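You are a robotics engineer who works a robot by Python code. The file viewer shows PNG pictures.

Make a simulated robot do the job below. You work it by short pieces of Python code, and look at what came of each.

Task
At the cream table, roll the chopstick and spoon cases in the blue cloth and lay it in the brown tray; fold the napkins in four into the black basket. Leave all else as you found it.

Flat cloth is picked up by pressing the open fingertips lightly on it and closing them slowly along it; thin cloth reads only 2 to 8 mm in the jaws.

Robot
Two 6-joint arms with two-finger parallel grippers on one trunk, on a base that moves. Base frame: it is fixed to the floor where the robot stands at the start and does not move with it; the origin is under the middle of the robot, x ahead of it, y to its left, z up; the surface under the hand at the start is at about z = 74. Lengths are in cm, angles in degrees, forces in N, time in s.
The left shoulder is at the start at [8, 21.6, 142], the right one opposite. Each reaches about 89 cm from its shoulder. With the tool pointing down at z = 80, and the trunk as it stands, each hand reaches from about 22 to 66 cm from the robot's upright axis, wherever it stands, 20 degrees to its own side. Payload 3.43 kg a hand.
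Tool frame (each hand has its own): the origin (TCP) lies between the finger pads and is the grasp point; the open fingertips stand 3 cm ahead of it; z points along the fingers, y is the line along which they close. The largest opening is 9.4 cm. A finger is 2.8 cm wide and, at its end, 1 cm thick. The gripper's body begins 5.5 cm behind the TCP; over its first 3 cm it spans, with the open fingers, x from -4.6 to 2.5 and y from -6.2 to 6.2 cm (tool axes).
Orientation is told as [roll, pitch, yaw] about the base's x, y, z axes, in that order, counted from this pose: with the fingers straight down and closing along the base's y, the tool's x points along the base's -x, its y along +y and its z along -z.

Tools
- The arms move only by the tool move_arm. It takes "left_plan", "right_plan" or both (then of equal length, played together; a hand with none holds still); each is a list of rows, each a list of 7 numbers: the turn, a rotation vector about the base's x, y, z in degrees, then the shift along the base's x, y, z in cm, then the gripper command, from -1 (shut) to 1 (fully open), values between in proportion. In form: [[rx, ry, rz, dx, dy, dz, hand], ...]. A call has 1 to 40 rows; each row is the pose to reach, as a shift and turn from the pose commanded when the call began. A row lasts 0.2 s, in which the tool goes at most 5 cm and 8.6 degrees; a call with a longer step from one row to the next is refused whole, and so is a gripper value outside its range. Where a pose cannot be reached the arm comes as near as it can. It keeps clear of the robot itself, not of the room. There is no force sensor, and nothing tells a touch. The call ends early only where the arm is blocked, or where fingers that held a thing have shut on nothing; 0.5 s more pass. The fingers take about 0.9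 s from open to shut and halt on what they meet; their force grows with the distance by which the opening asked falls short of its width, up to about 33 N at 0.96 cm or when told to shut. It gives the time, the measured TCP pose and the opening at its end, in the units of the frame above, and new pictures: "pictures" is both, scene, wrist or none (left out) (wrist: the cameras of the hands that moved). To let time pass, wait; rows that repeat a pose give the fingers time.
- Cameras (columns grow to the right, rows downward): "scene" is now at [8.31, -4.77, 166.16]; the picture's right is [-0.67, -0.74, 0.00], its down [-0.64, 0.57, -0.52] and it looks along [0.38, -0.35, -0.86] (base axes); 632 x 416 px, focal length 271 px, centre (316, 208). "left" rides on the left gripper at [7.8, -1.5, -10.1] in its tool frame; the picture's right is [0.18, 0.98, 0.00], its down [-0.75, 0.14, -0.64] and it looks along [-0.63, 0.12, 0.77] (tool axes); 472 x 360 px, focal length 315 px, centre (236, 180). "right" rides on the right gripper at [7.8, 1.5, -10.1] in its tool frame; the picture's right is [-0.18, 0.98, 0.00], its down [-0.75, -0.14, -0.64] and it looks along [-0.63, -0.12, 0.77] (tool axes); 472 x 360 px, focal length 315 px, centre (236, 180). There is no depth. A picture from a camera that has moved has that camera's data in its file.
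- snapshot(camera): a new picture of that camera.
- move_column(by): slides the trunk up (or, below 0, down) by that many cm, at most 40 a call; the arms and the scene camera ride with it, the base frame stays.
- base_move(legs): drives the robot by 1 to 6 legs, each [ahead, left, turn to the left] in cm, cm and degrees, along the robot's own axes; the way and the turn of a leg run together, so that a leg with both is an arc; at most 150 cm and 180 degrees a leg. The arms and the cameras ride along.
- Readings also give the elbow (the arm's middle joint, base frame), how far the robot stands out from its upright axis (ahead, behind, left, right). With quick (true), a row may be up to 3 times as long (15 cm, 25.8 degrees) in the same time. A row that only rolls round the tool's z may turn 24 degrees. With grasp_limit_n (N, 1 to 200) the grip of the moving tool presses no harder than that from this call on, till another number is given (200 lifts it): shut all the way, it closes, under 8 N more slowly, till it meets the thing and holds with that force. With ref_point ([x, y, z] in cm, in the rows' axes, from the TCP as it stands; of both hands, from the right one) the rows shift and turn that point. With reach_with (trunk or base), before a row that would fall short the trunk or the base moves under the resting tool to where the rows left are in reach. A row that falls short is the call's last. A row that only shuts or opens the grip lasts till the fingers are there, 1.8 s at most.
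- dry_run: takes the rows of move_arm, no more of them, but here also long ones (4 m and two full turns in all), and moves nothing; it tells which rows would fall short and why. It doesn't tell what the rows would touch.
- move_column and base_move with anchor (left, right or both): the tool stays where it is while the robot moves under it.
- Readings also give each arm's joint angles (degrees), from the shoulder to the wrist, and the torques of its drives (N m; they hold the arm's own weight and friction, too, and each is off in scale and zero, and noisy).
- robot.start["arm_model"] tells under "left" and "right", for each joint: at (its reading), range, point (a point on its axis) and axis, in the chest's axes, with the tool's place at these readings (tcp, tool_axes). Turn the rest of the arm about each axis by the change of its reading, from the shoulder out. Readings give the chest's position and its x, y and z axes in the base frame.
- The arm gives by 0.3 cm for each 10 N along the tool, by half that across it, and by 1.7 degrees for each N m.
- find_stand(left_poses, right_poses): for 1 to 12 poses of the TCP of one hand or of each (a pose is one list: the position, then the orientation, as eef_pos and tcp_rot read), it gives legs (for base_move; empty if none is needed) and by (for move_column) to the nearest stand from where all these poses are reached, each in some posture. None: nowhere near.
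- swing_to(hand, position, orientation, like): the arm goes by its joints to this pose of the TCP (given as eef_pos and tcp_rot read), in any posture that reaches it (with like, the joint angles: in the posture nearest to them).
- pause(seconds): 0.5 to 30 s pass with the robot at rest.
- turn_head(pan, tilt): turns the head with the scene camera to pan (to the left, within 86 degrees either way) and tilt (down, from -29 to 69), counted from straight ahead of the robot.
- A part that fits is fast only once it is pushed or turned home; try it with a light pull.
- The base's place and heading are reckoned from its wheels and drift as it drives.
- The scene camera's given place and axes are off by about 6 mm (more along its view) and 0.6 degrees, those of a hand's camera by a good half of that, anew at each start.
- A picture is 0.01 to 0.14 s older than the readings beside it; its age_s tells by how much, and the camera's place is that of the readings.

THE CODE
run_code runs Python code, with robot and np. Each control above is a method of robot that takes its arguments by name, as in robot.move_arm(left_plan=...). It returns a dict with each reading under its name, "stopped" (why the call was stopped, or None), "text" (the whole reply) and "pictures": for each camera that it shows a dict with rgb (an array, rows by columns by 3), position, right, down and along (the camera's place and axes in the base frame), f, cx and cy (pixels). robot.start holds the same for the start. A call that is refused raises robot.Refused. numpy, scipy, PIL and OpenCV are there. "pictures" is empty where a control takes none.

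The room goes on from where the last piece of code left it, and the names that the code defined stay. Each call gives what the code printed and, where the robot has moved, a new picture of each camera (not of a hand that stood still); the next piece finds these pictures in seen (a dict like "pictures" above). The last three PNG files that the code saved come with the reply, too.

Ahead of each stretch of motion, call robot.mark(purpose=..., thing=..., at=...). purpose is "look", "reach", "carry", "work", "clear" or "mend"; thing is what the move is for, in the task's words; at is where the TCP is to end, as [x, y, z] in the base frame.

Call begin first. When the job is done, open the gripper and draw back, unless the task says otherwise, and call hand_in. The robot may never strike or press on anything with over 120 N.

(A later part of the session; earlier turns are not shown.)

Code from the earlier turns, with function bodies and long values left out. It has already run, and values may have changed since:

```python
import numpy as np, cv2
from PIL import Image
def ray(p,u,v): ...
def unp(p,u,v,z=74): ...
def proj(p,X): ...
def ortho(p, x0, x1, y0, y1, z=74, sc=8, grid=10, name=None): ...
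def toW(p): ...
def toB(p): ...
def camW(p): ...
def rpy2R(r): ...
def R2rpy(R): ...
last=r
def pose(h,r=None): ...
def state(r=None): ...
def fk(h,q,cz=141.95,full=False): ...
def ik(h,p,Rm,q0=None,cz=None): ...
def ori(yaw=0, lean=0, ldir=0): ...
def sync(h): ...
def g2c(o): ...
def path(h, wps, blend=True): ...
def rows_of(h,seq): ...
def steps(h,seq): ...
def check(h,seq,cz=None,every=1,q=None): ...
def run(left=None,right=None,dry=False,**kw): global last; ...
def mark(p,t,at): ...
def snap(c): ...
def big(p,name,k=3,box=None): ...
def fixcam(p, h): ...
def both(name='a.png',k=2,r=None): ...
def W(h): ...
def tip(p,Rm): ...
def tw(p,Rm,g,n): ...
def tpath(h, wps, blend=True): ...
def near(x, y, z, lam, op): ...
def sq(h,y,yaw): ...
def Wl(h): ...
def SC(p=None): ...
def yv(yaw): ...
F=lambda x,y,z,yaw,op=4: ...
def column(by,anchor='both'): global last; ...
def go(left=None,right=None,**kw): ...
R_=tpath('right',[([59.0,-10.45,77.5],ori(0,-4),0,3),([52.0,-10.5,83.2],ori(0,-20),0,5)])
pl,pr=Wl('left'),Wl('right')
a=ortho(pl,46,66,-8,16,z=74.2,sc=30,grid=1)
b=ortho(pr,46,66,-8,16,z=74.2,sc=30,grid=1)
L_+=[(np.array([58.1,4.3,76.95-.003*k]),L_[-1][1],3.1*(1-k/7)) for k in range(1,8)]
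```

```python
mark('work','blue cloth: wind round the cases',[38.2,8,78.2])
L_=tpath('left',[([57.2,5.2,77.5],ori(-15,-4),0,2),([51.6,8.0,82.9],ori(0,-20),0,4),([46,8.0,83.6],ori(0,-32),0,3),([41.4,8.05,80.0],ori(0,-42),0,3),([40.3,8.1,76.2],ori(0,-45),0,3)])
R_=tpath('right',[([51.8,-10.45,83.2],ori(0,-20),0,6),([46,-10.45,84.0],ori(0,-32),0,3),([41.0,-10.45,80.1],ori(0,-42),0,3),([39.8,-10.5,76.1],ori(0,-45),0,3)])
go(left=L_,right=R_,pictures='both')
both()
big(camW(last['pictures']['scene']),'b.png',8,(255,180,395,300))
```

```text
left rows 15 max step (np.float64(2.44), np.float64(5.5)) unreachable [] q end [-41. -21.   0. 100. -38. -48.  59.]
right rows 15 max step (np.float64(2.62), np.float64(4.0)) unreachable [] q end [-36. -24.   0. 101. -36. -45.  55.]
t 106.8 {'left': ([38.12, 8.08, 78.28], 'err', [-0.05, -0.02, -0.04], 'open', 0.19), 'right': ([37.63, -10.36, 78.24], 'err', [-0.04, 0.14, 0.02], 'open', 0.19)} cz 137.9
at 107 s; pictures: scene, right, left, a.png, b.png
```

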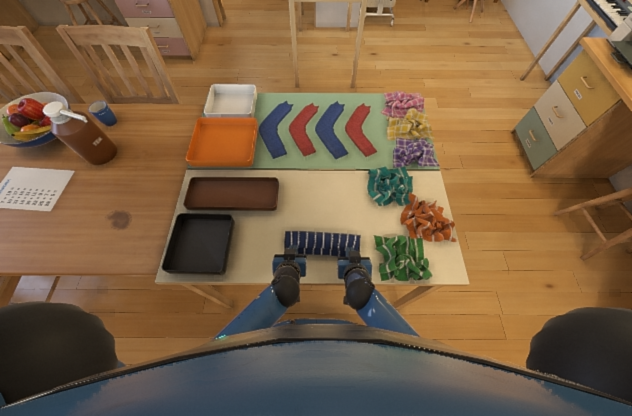

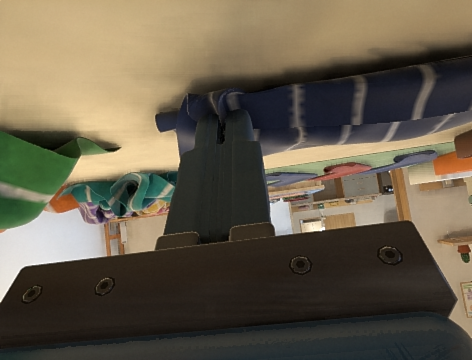

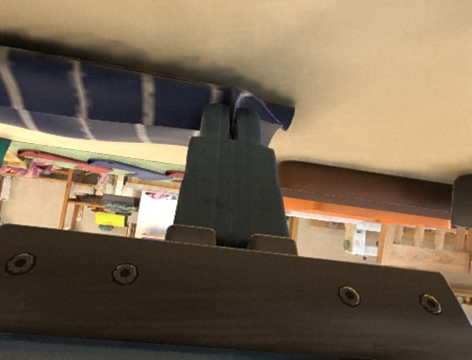

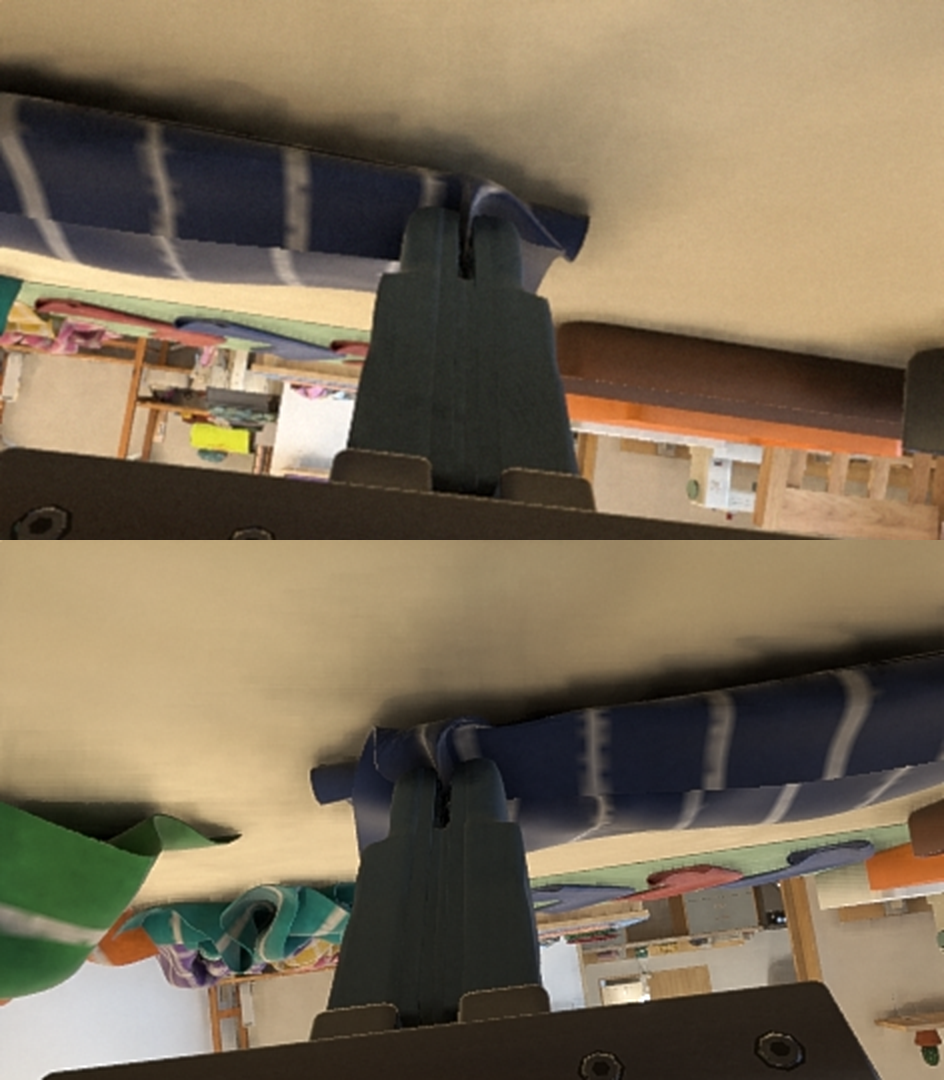

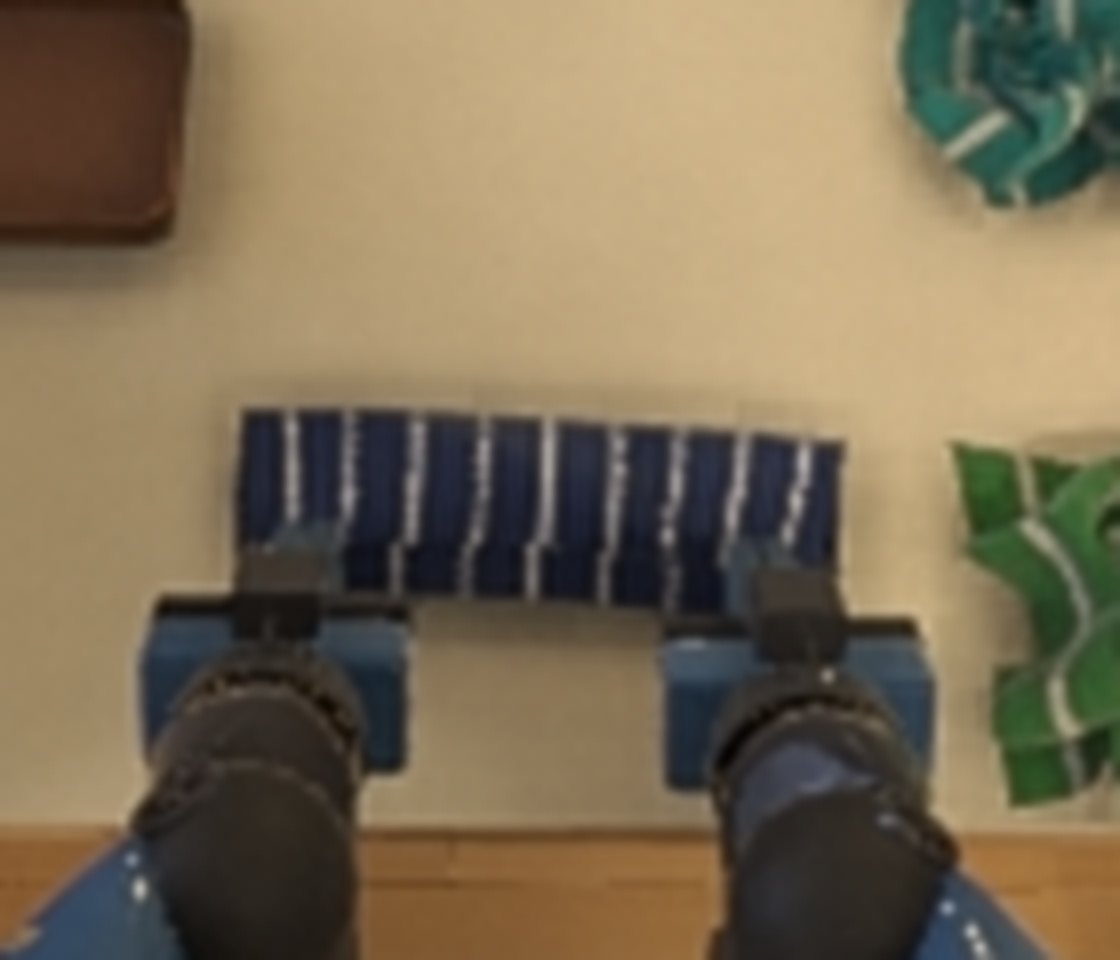

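```python
mark('clear','blue cloth far edge',[33.5,8.6,78])
L_=tpath('left',[([39.9,8.25,76.1],None,.6,2),([37.2,8.5,75.7],None,.9,5),([35.4,8.7,75.6],ori(0,-40),1.2,3)],blend=False)
R_=tpath('right',[([39.4,-10.65,76.0],None,.6,2),([36.7,-10.9,75.7],None,.9,5),([34.9,-11.1,75.6],ori(0,-40),1.2,3)],blend=False)
go(left=L_,right=R_,pictures='both')
both()
big(camW(last['pictures']['scene']),'b.png',8,(255,180,395,300))
```

```text
left rows 10 max step (np.float64(0.55), np.float64(1.7)) unreachable [] q end [-46. -26.   0. 104. -35. -54.  61.]
right rows 10 max step (np.float64(0.55), np.float64(1.7)) unreachable [] q end [-42. -29.   0. 106. -34. -50.  57.]
t 109.5 {'left': ([33.4, 8.69, 77.83], 'err', [-0.07, -0.01, -0.07], 'open', 1.06), 'right': ([32.92, -11.0, 77.93], 'err', [-0.06, 0.1, 0.03], 'open', 1.18)} cz 137.9
at 109 s; pictures: scene, right, left, a.png, b.png
```

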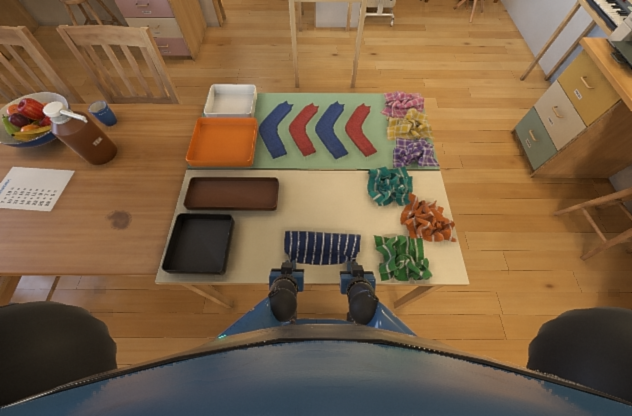

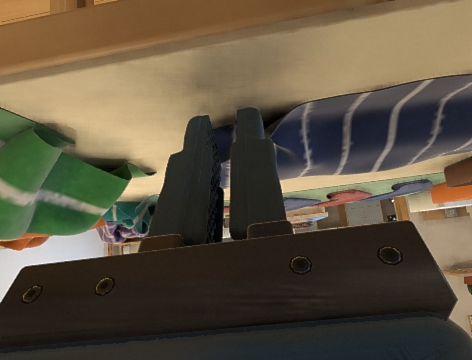

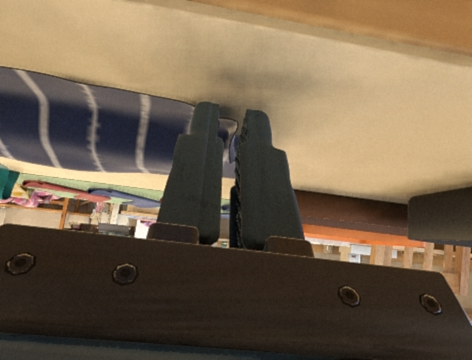

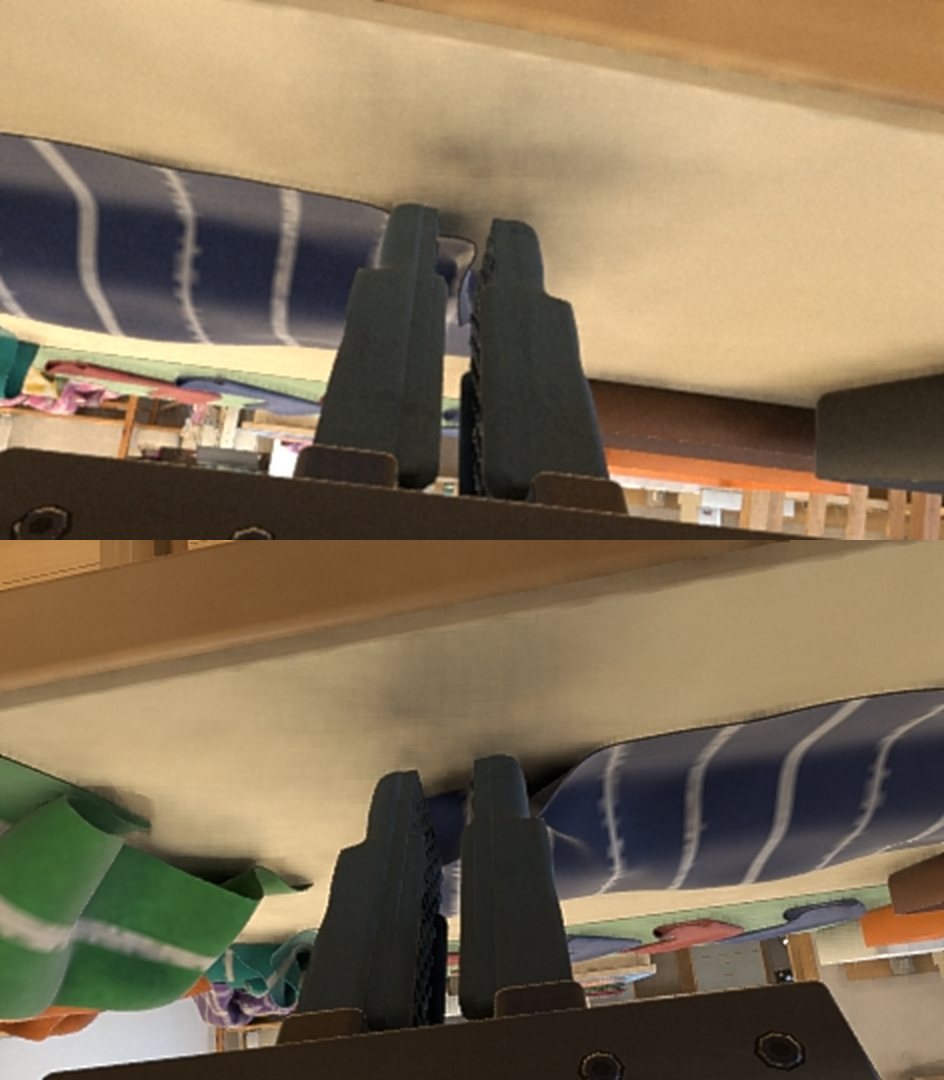

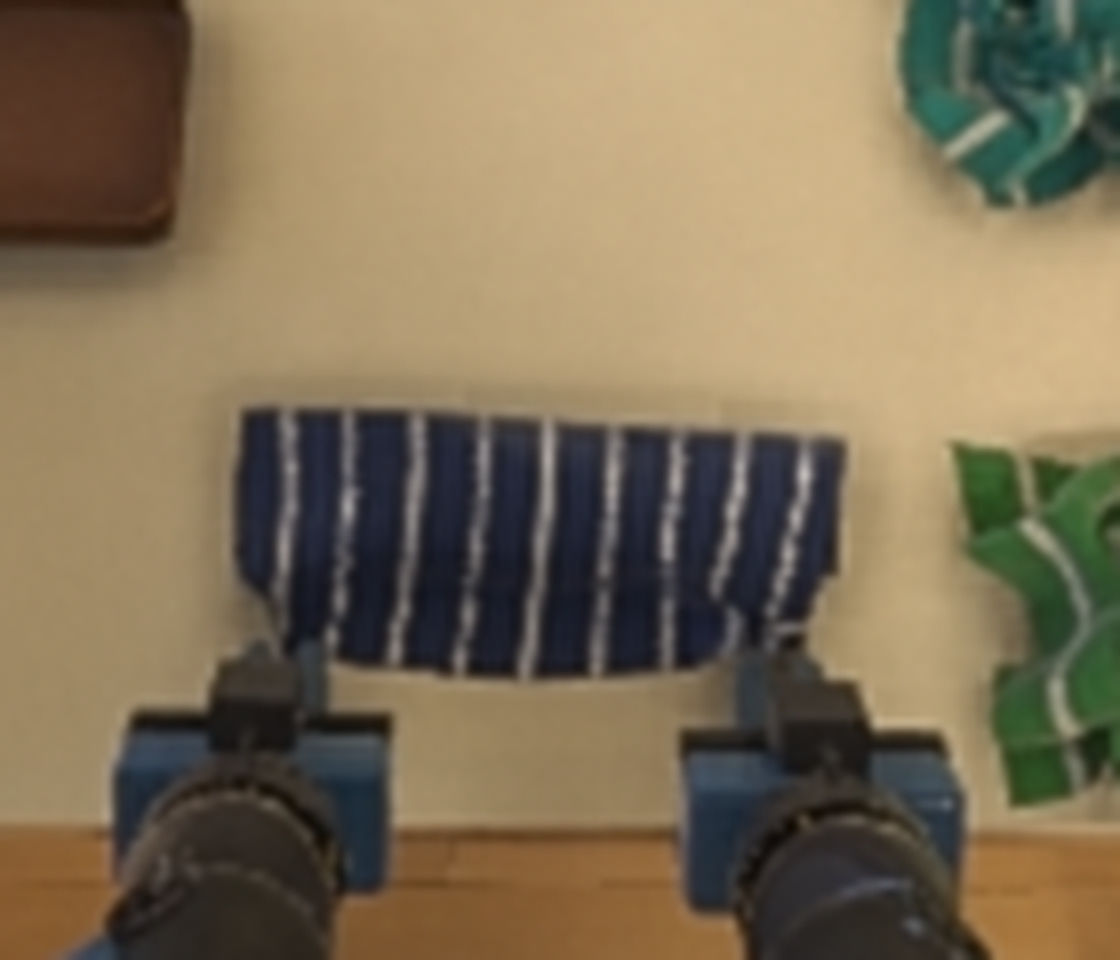

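```python
mark('reach','rolled blue cloth',[42.8,-1,84])
L_=tpath('left',[([34.4,8.7,77.5],ori(-5,-35),3,2),([38.5,5.5,82],ori(-50,-14),7,7),([42.6,-0.6,81],ori(-92,0),9.4,6)])
R_=tpath('right',[([33.9,-11.3,77.7],ori(0,-35),3,2),([31.5,-20,85],ori(0,-15),6,7),([30,-28,87],ori(0,0),9.4,6)])
go(left=L_,right=R_,pictures='both')
pl,pr=Wl('left'),Wl('right')
both()
a=ortho(pl,32,52,-16,14,z=75.5,sc=28,grid=1)
def SC(p=None):
    p=dict(p or snap('scene')); p['position']=p['position']+[0.95,0.6,0]; return p
b=ortho(SC(),32,52,-16,14,z=75.5,sc=28,grid=1)
Image.fromarray(np.hstack([a,b])).save('b.png')
```

```text
left rows 15 max step (np.float64(1.59), np.float64(7.4)) unreachable [] q end [ -33.    9.    0.   91.   -0. -100.  -59.]
right rows 15 max step (np.float64(1.96), np.float64(2.9)) unreachable [] q end [  16.  -18.    0.  130.   -0. -111.  -16.]
t 113.0 {'left': ([42.52, -0.6, 83.95], 'err', [-0.08, 0.0, -0.05], 'open', 9.39), 'right': ([29.91, -27.95, 90.03], 'err', [-0.09, 0.05, 0.03], 'open', 9.39)} cz 137.9
at 113 s; pictures: scene, right, left, a.png, b.png
```

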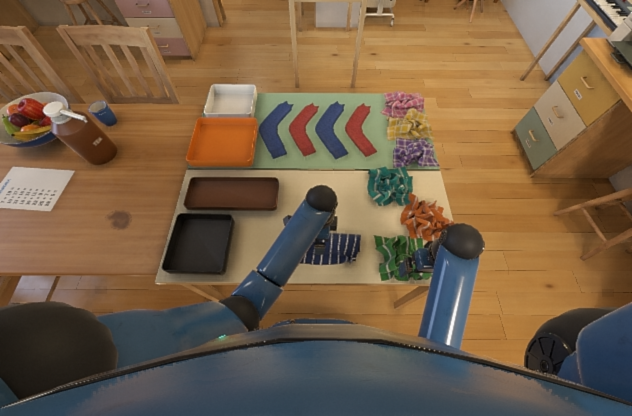

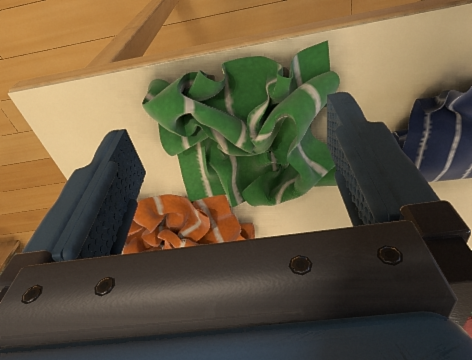

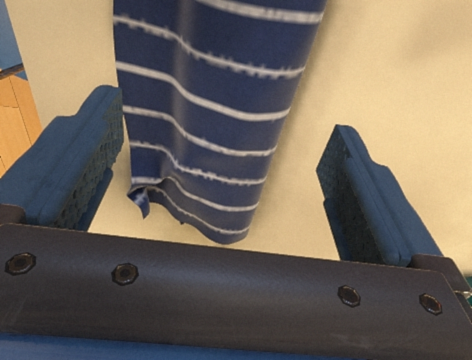

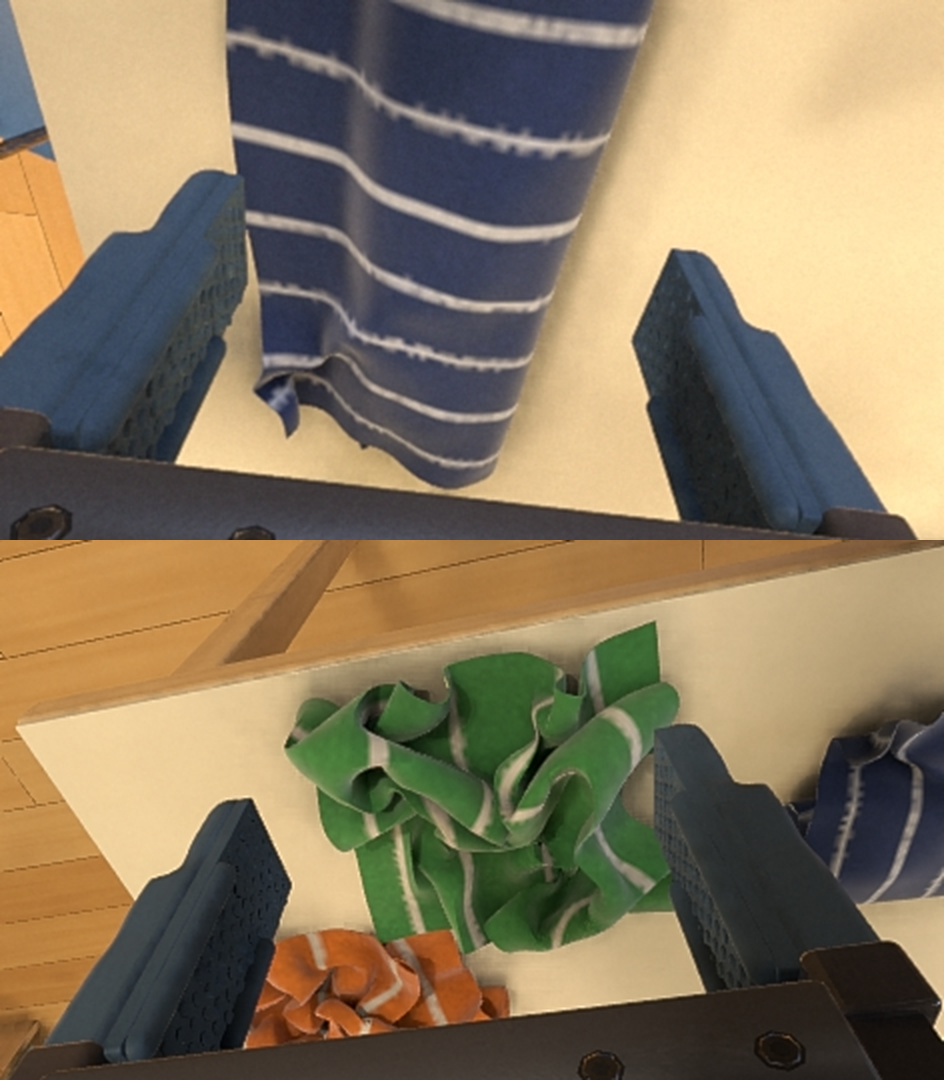

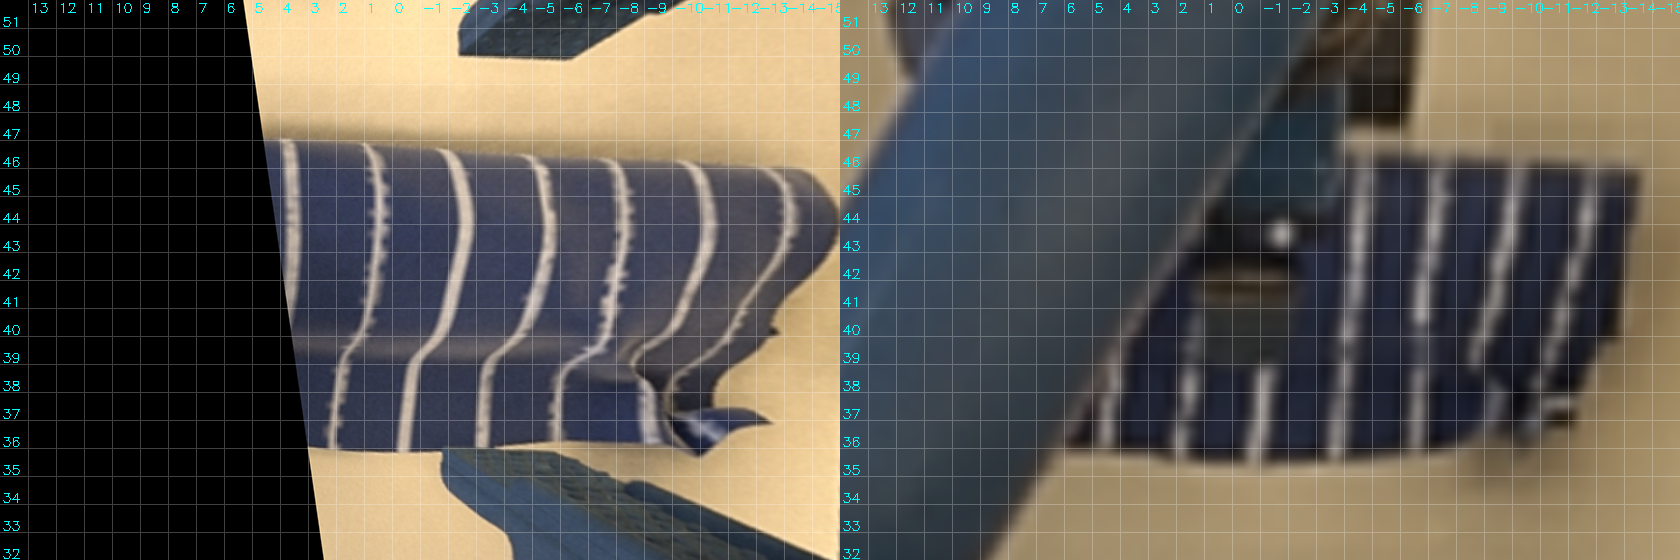

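```python
mark('reach','rolled blue cloth',[43.3,-1.2,77.7])
L_=tpath('left',[([43.25,-1.2,77.5],ori(-93.5),9.0,3),([43.25,-1.2,74.7],None,9.0,3)])
go(left=L_)
run(left=tpath('left',[([43.25,-1.2,74.71],None,4.6,1)]),grasp_limit_n=12,pictures='wrist')
both()
for t in ([65.5,31.5,79],[65,31.5,78.3],[63.3,31.5,77.2],[60.8,31.5,75]):
    print(t,ik('left',tip(t,ori(-90)),ori(-90)))
```

```text
left rows 6 max step (np.float64(1.32), np.float64(0.5)) unreachable [] q end [-33.  11.   0.  77.  -0. -88. -61.]
t 114.6 {'left': ([43.23, -1.21, 77.67], 'err', [-0.02, -0.01, -0.03], 'open', 9.01)} cz 137.9
t 117.5 {'left': ([43.24, -1.25, 77.7], 'err', [-0.01, -0.05, -0.01], 'open', 5.85)} cz 137.9
[65.5, 31.5, 79] (array([ 9.79660205e+00,  4.97468312e+01,  0.00000000e+00,  1.92634018e+01,
       -1.16178001e-02, -6.90268971e+01, -9.97911961e+01]), np.float64(4.337473078261779e-14))
[65, 31.5, 78.3] (array([ 9.88087050e+00,  4.83913898e+01,  0.00000000e+00,  2.06297125e+01,
       -1.16335563e-02, -6.90377552e+01, -9.98754604e+01]), np.float64(6.089346586484825e-12))
[63.3, 31.5, 77.2] (array([ 1.01782318e+01,  4.15359549e+01,  0.00000000e+00,  3.20012098e+01,
       -1.15172011e-02, -7.35537779e+01, -1.00173471e+02]), np.float64(1.7781148574763705e-14))
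[60.8, 31.5, 75] (array([ 1.06492572e+01,  3.57726322e+01,  0.00000000e+00,  3.84794372e+01,
       -1.15825593e-02, -7.42686192e+01, -1.00644576e+02]), np.float64(4.5053690070267084e-13))
at 118 s; pictures: scene, left, a.png
```

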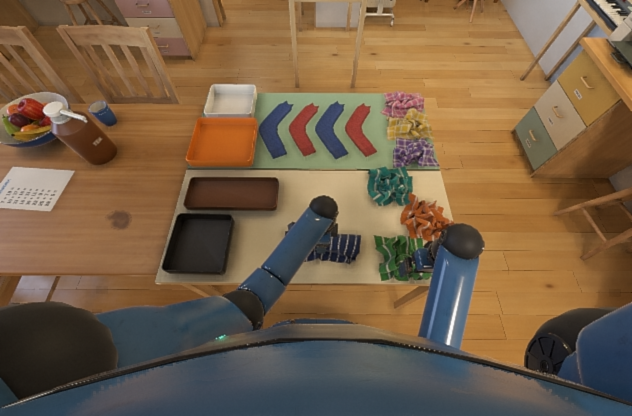

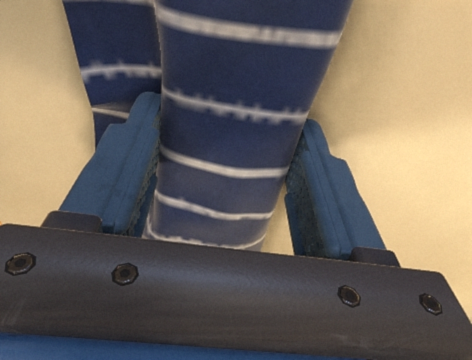

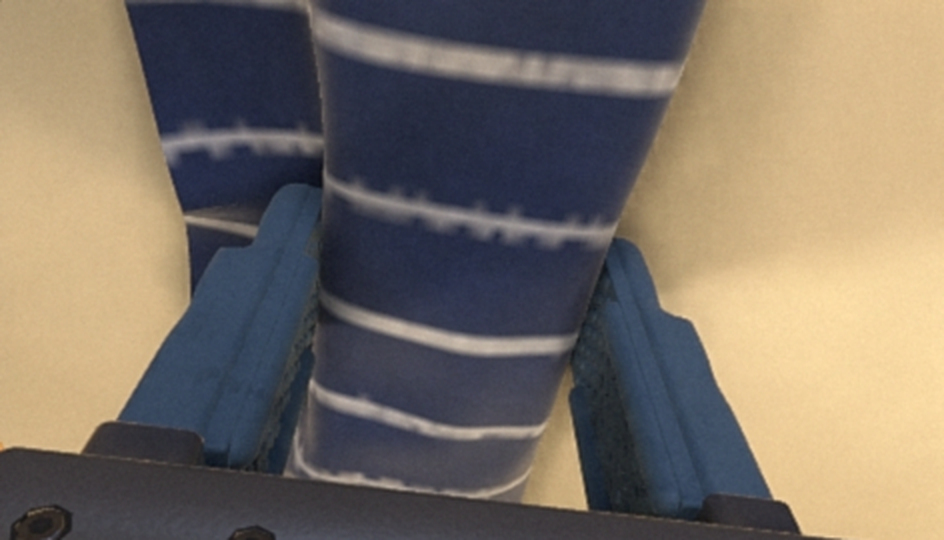

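```python
mark('carry','rolled blue cloth',[60.9,31.5,78])
L_=tpath('left',[([44.5,-0.5,79.5],ori(-93),None,3),([57,13,84.5],ori(-91),None,6),([64.3,28.5,83],ori(-90),None,5),([65,31.5,80.3],None,None,3)])
go(left=L_,pictures='both')
both()
big(camW(last['pictures']['scene']),'b.png',8,(160,150,300,270))
big(snap('right'),'c.png',2)
```

```text
left rows 17 max step (np.float64(4.03), np.float64(0.3)) unreachable [] q end [  10.   44.    0.   34.   -0.  -78. -100.]
t 121.8 {'left': ([64.95, 31.55, 83.24], 'err', [-0.05, 0.05, -0.06], 'open', 5.7)} cz 137.89
at 122 s; pictures: scene, left, a.png, b.png, c.png
```

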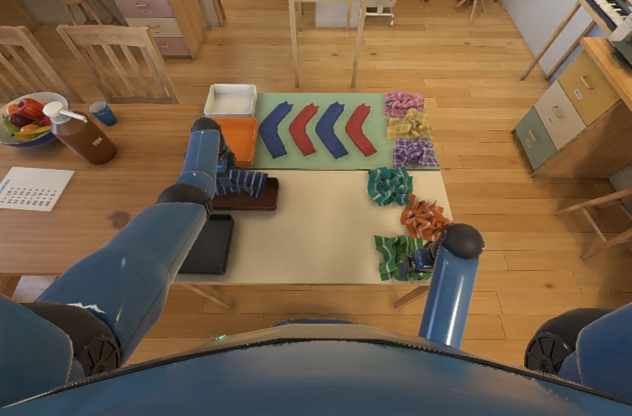

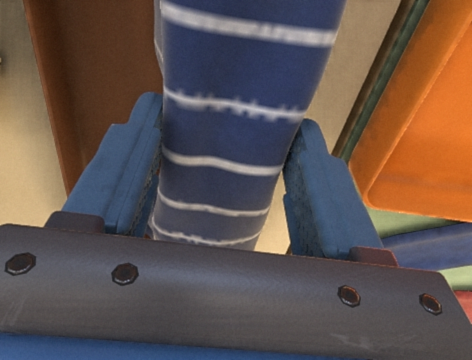

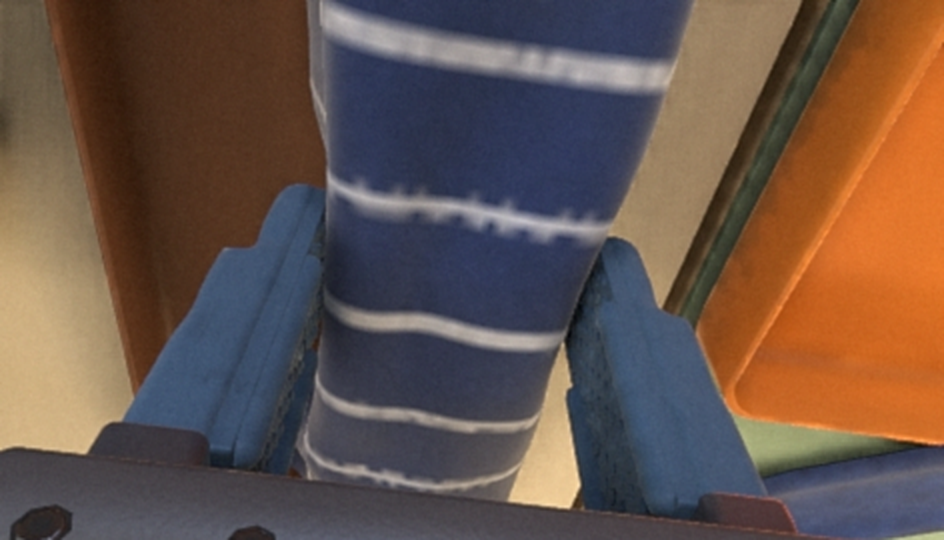

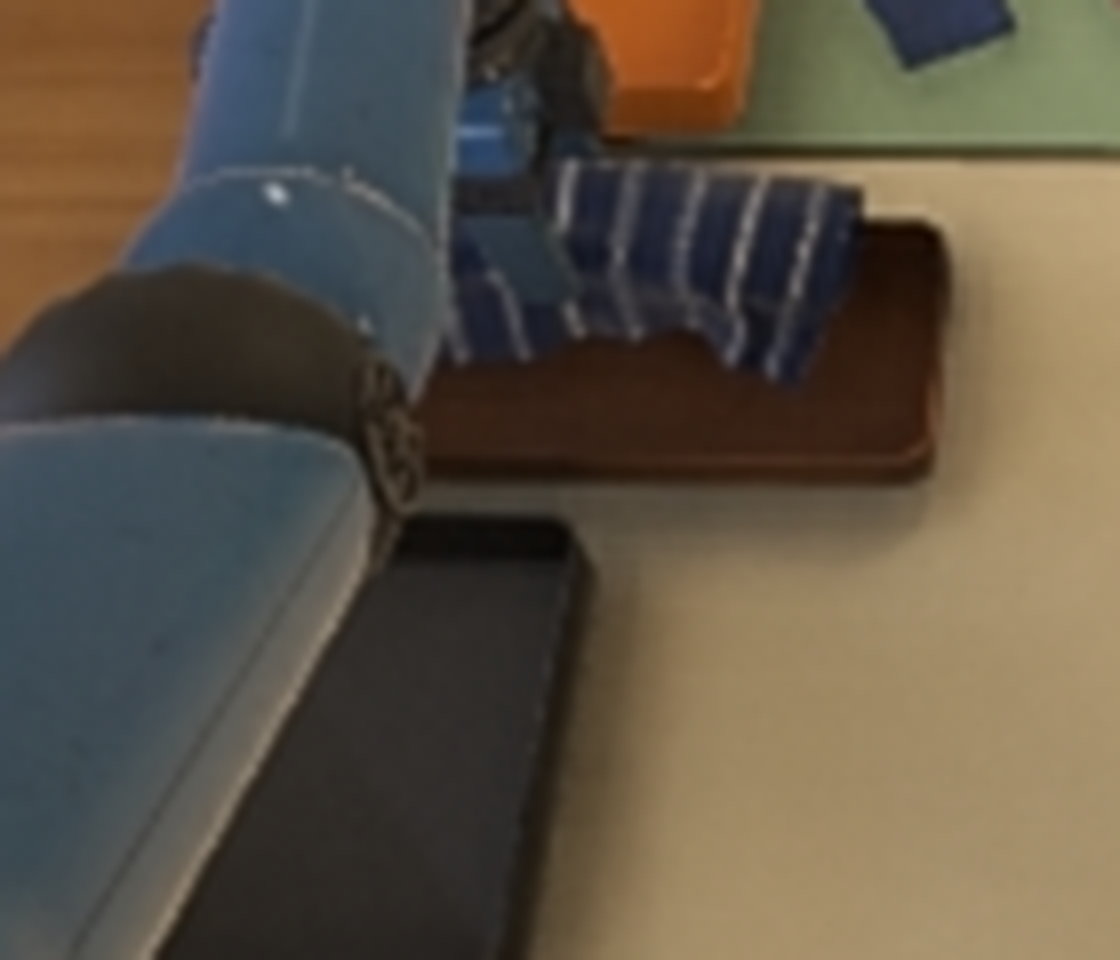

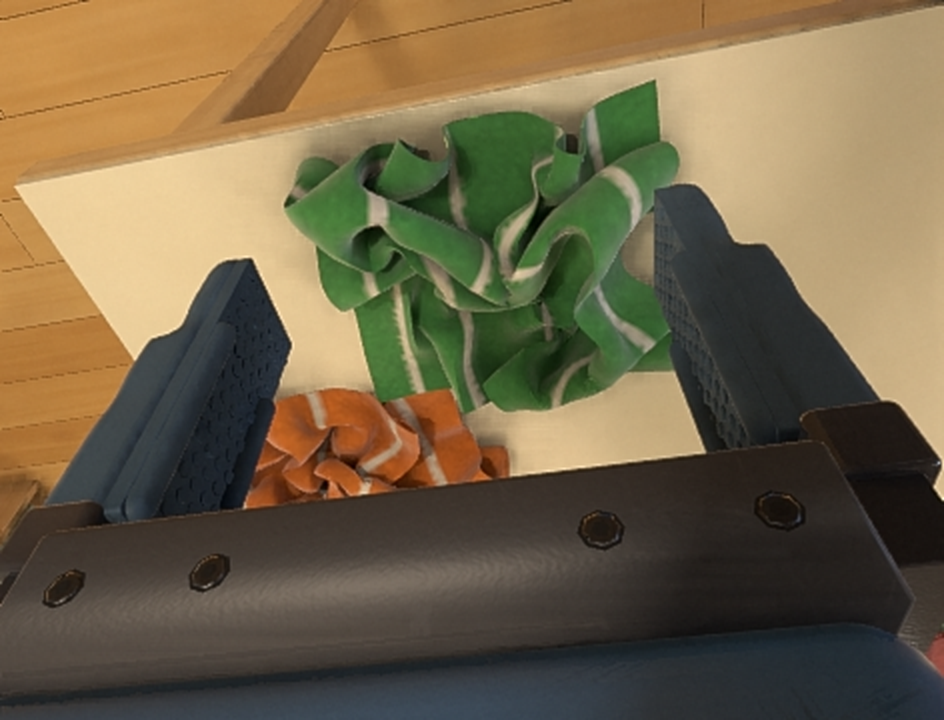

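```python
mark('carry','rolled blue cloth',[60.7,31.5,78])
L_=tpath('left',[([64.7,31.5,78.5],None,None,2),([63.2,31.5,77.2],None,None,2),([61.7,31.5,76.0],None,None,2),([60.6,31.5,75.1],None,None,3)])
go(left=L_,pictures='both')
print(last['left_joint torques'])
both()
big(camW(last['pictures']['scene']),'b.png',8,(160,150,300,270))
```

```text
left rows 9 max step (np.float64(1.07), np.float64(0.0)) unreachable [] q end [  11.   35.    0.   40.   -0.  -75. -101.]
t 123.9 {'left': ([60.84, 31.55, 78.54], 'err', [0.24, 0.05, 0.44], 'open', 5.74)} cz 137.91
[1.61, 12.6, -0.28, 3.19, -0.18, -0.68, 0.15]
at 124 s; pictures: scene, left, a.png, b.png
```

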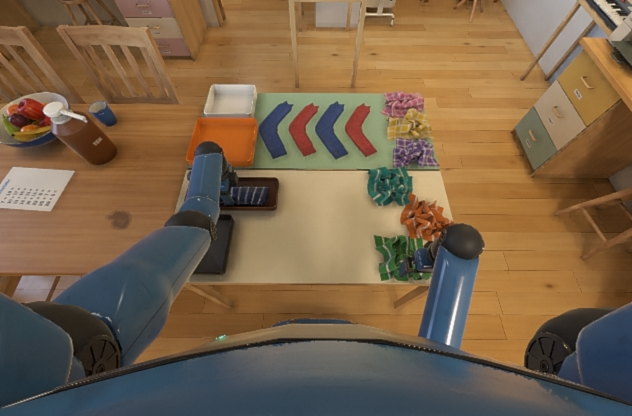

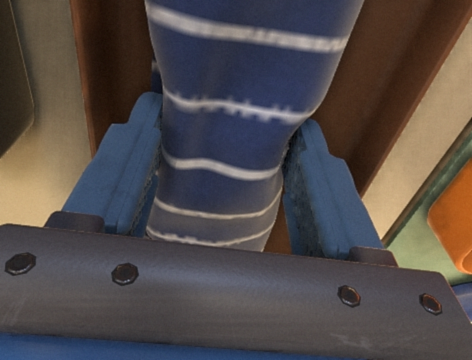

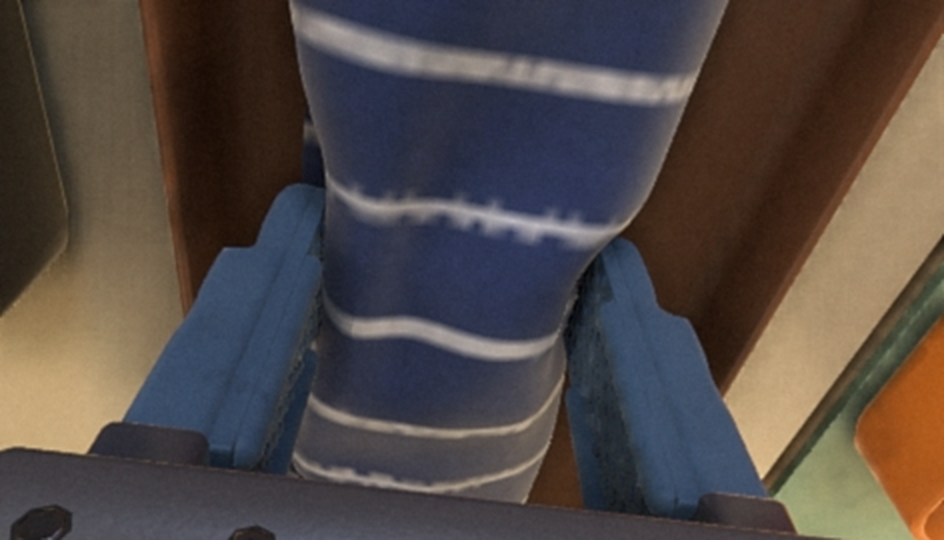

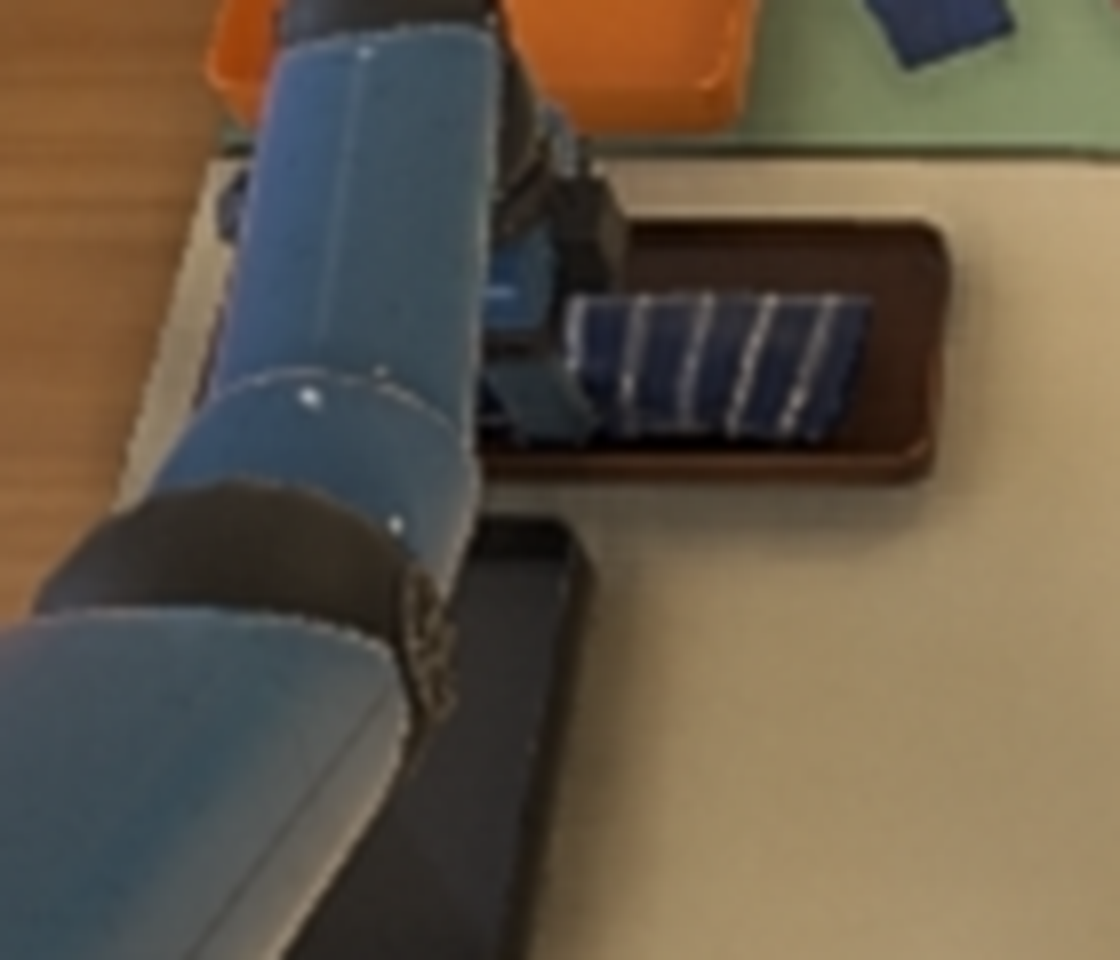

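```python
mark('clear','rolled blue cloth',[60,30,87])
run(left=tpath('left',[([60.8,31.5,75.35],None,6.4,2),([60.95,31.5,75.4],None,7.3,2)],blend=False),grasp_limit_n=200)
L_=tpath('left',[([61,31.5,78.5],None,7.6,3),([61,33,85],None,8,4)])
go(left=L_,pictures='both')
pl=Wl('left')
both()
ortho(pl,50,72,12,48,z=76,sc=28,grid=2,name='b.png');
big(camW(last['pictures']['scene']),'c.png',8,(160,150,300,270))
```

```text
t 125.5 {'left': ([60.85, 31.51, 78.33], 'err', [-0.1, 0.01, -0.07], 'open', 7.3)} cz 137.89
left rows 7 max step (np.float64(1.97), np.float64(0.0)) unreachable [] q end [  12.   32.    0.   64.   -0.  -96. -102.]
t 127.3 {'left': ([60.89, 33.02, 87.96], 'err', [-0.11, 0.02, -0.04], 'open', 8.02)} cz 137.89
at 127 s; pictures: scene, left, a.png, b.png, c.png
```

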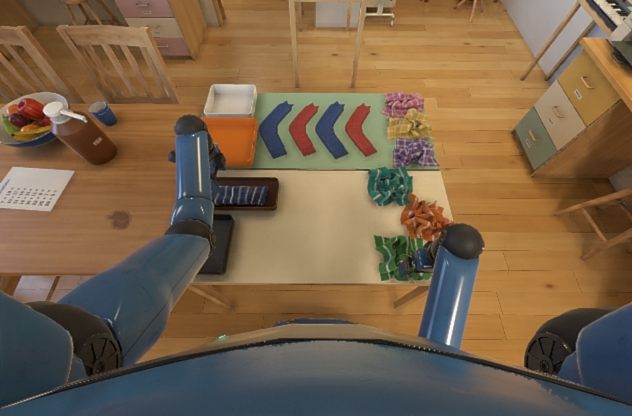

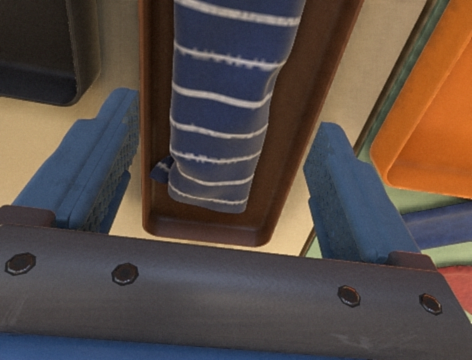

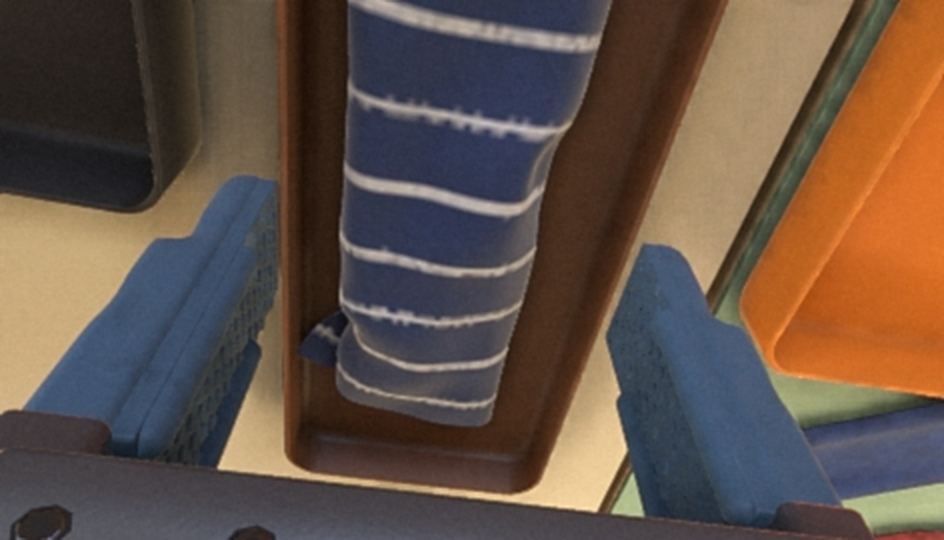

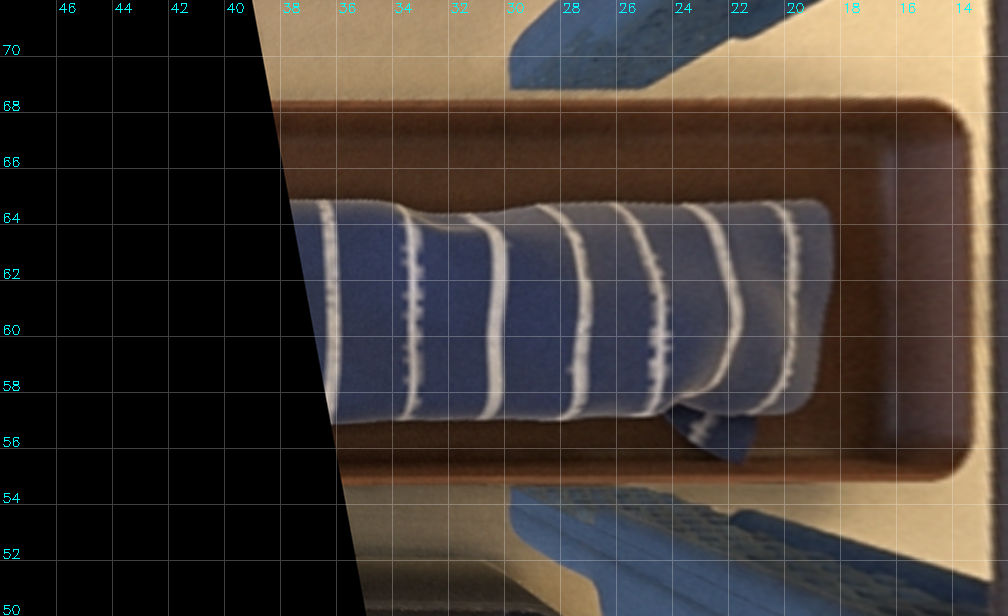

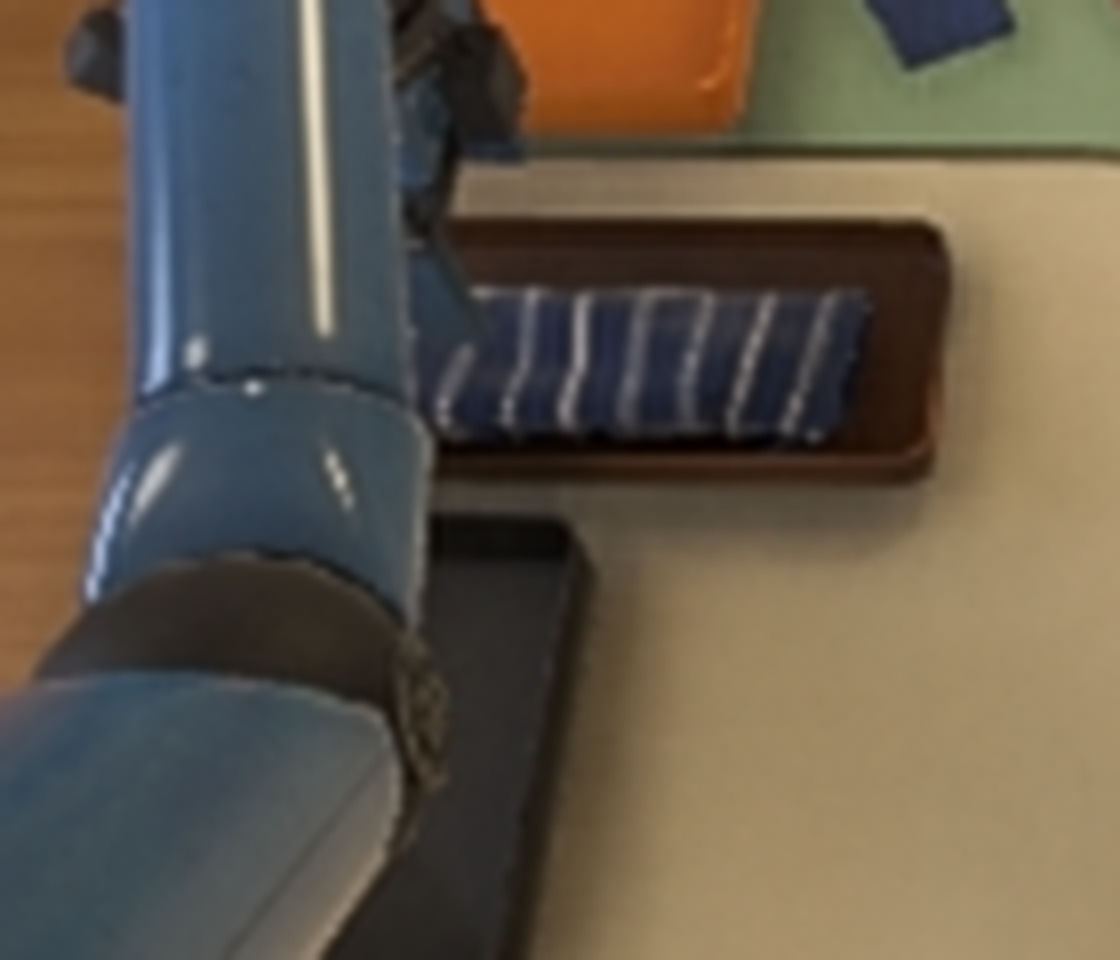

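```python
def avg(c,n=4):
    ps=[snap(c) for _ in range(n)]
    p=ps[-1]; p['rgb']=np.mean([q['rgb'] for q in ps],0).astype(np.uint8)
    return SC(p) if c=='scene' else fixcam(p,c)
pr=avg('right'); ps=avg('scene')
big(pr,'a.png',6,(125,25,365,225))
a=ortho(pr,27,51,-41,-15,z=74.2,sc=32,grid=2);b=ortho(ps,27,51,-41,-15,z=74.2,sc=32,grid=2)
Image.fromarray(np.hstack([a,b])).save('b.png')
big(ps,'c.png',10,(355,155,475,290))
G0=pr
```

```text
at 127 s; pictures: a.png, b.png, c.png
```

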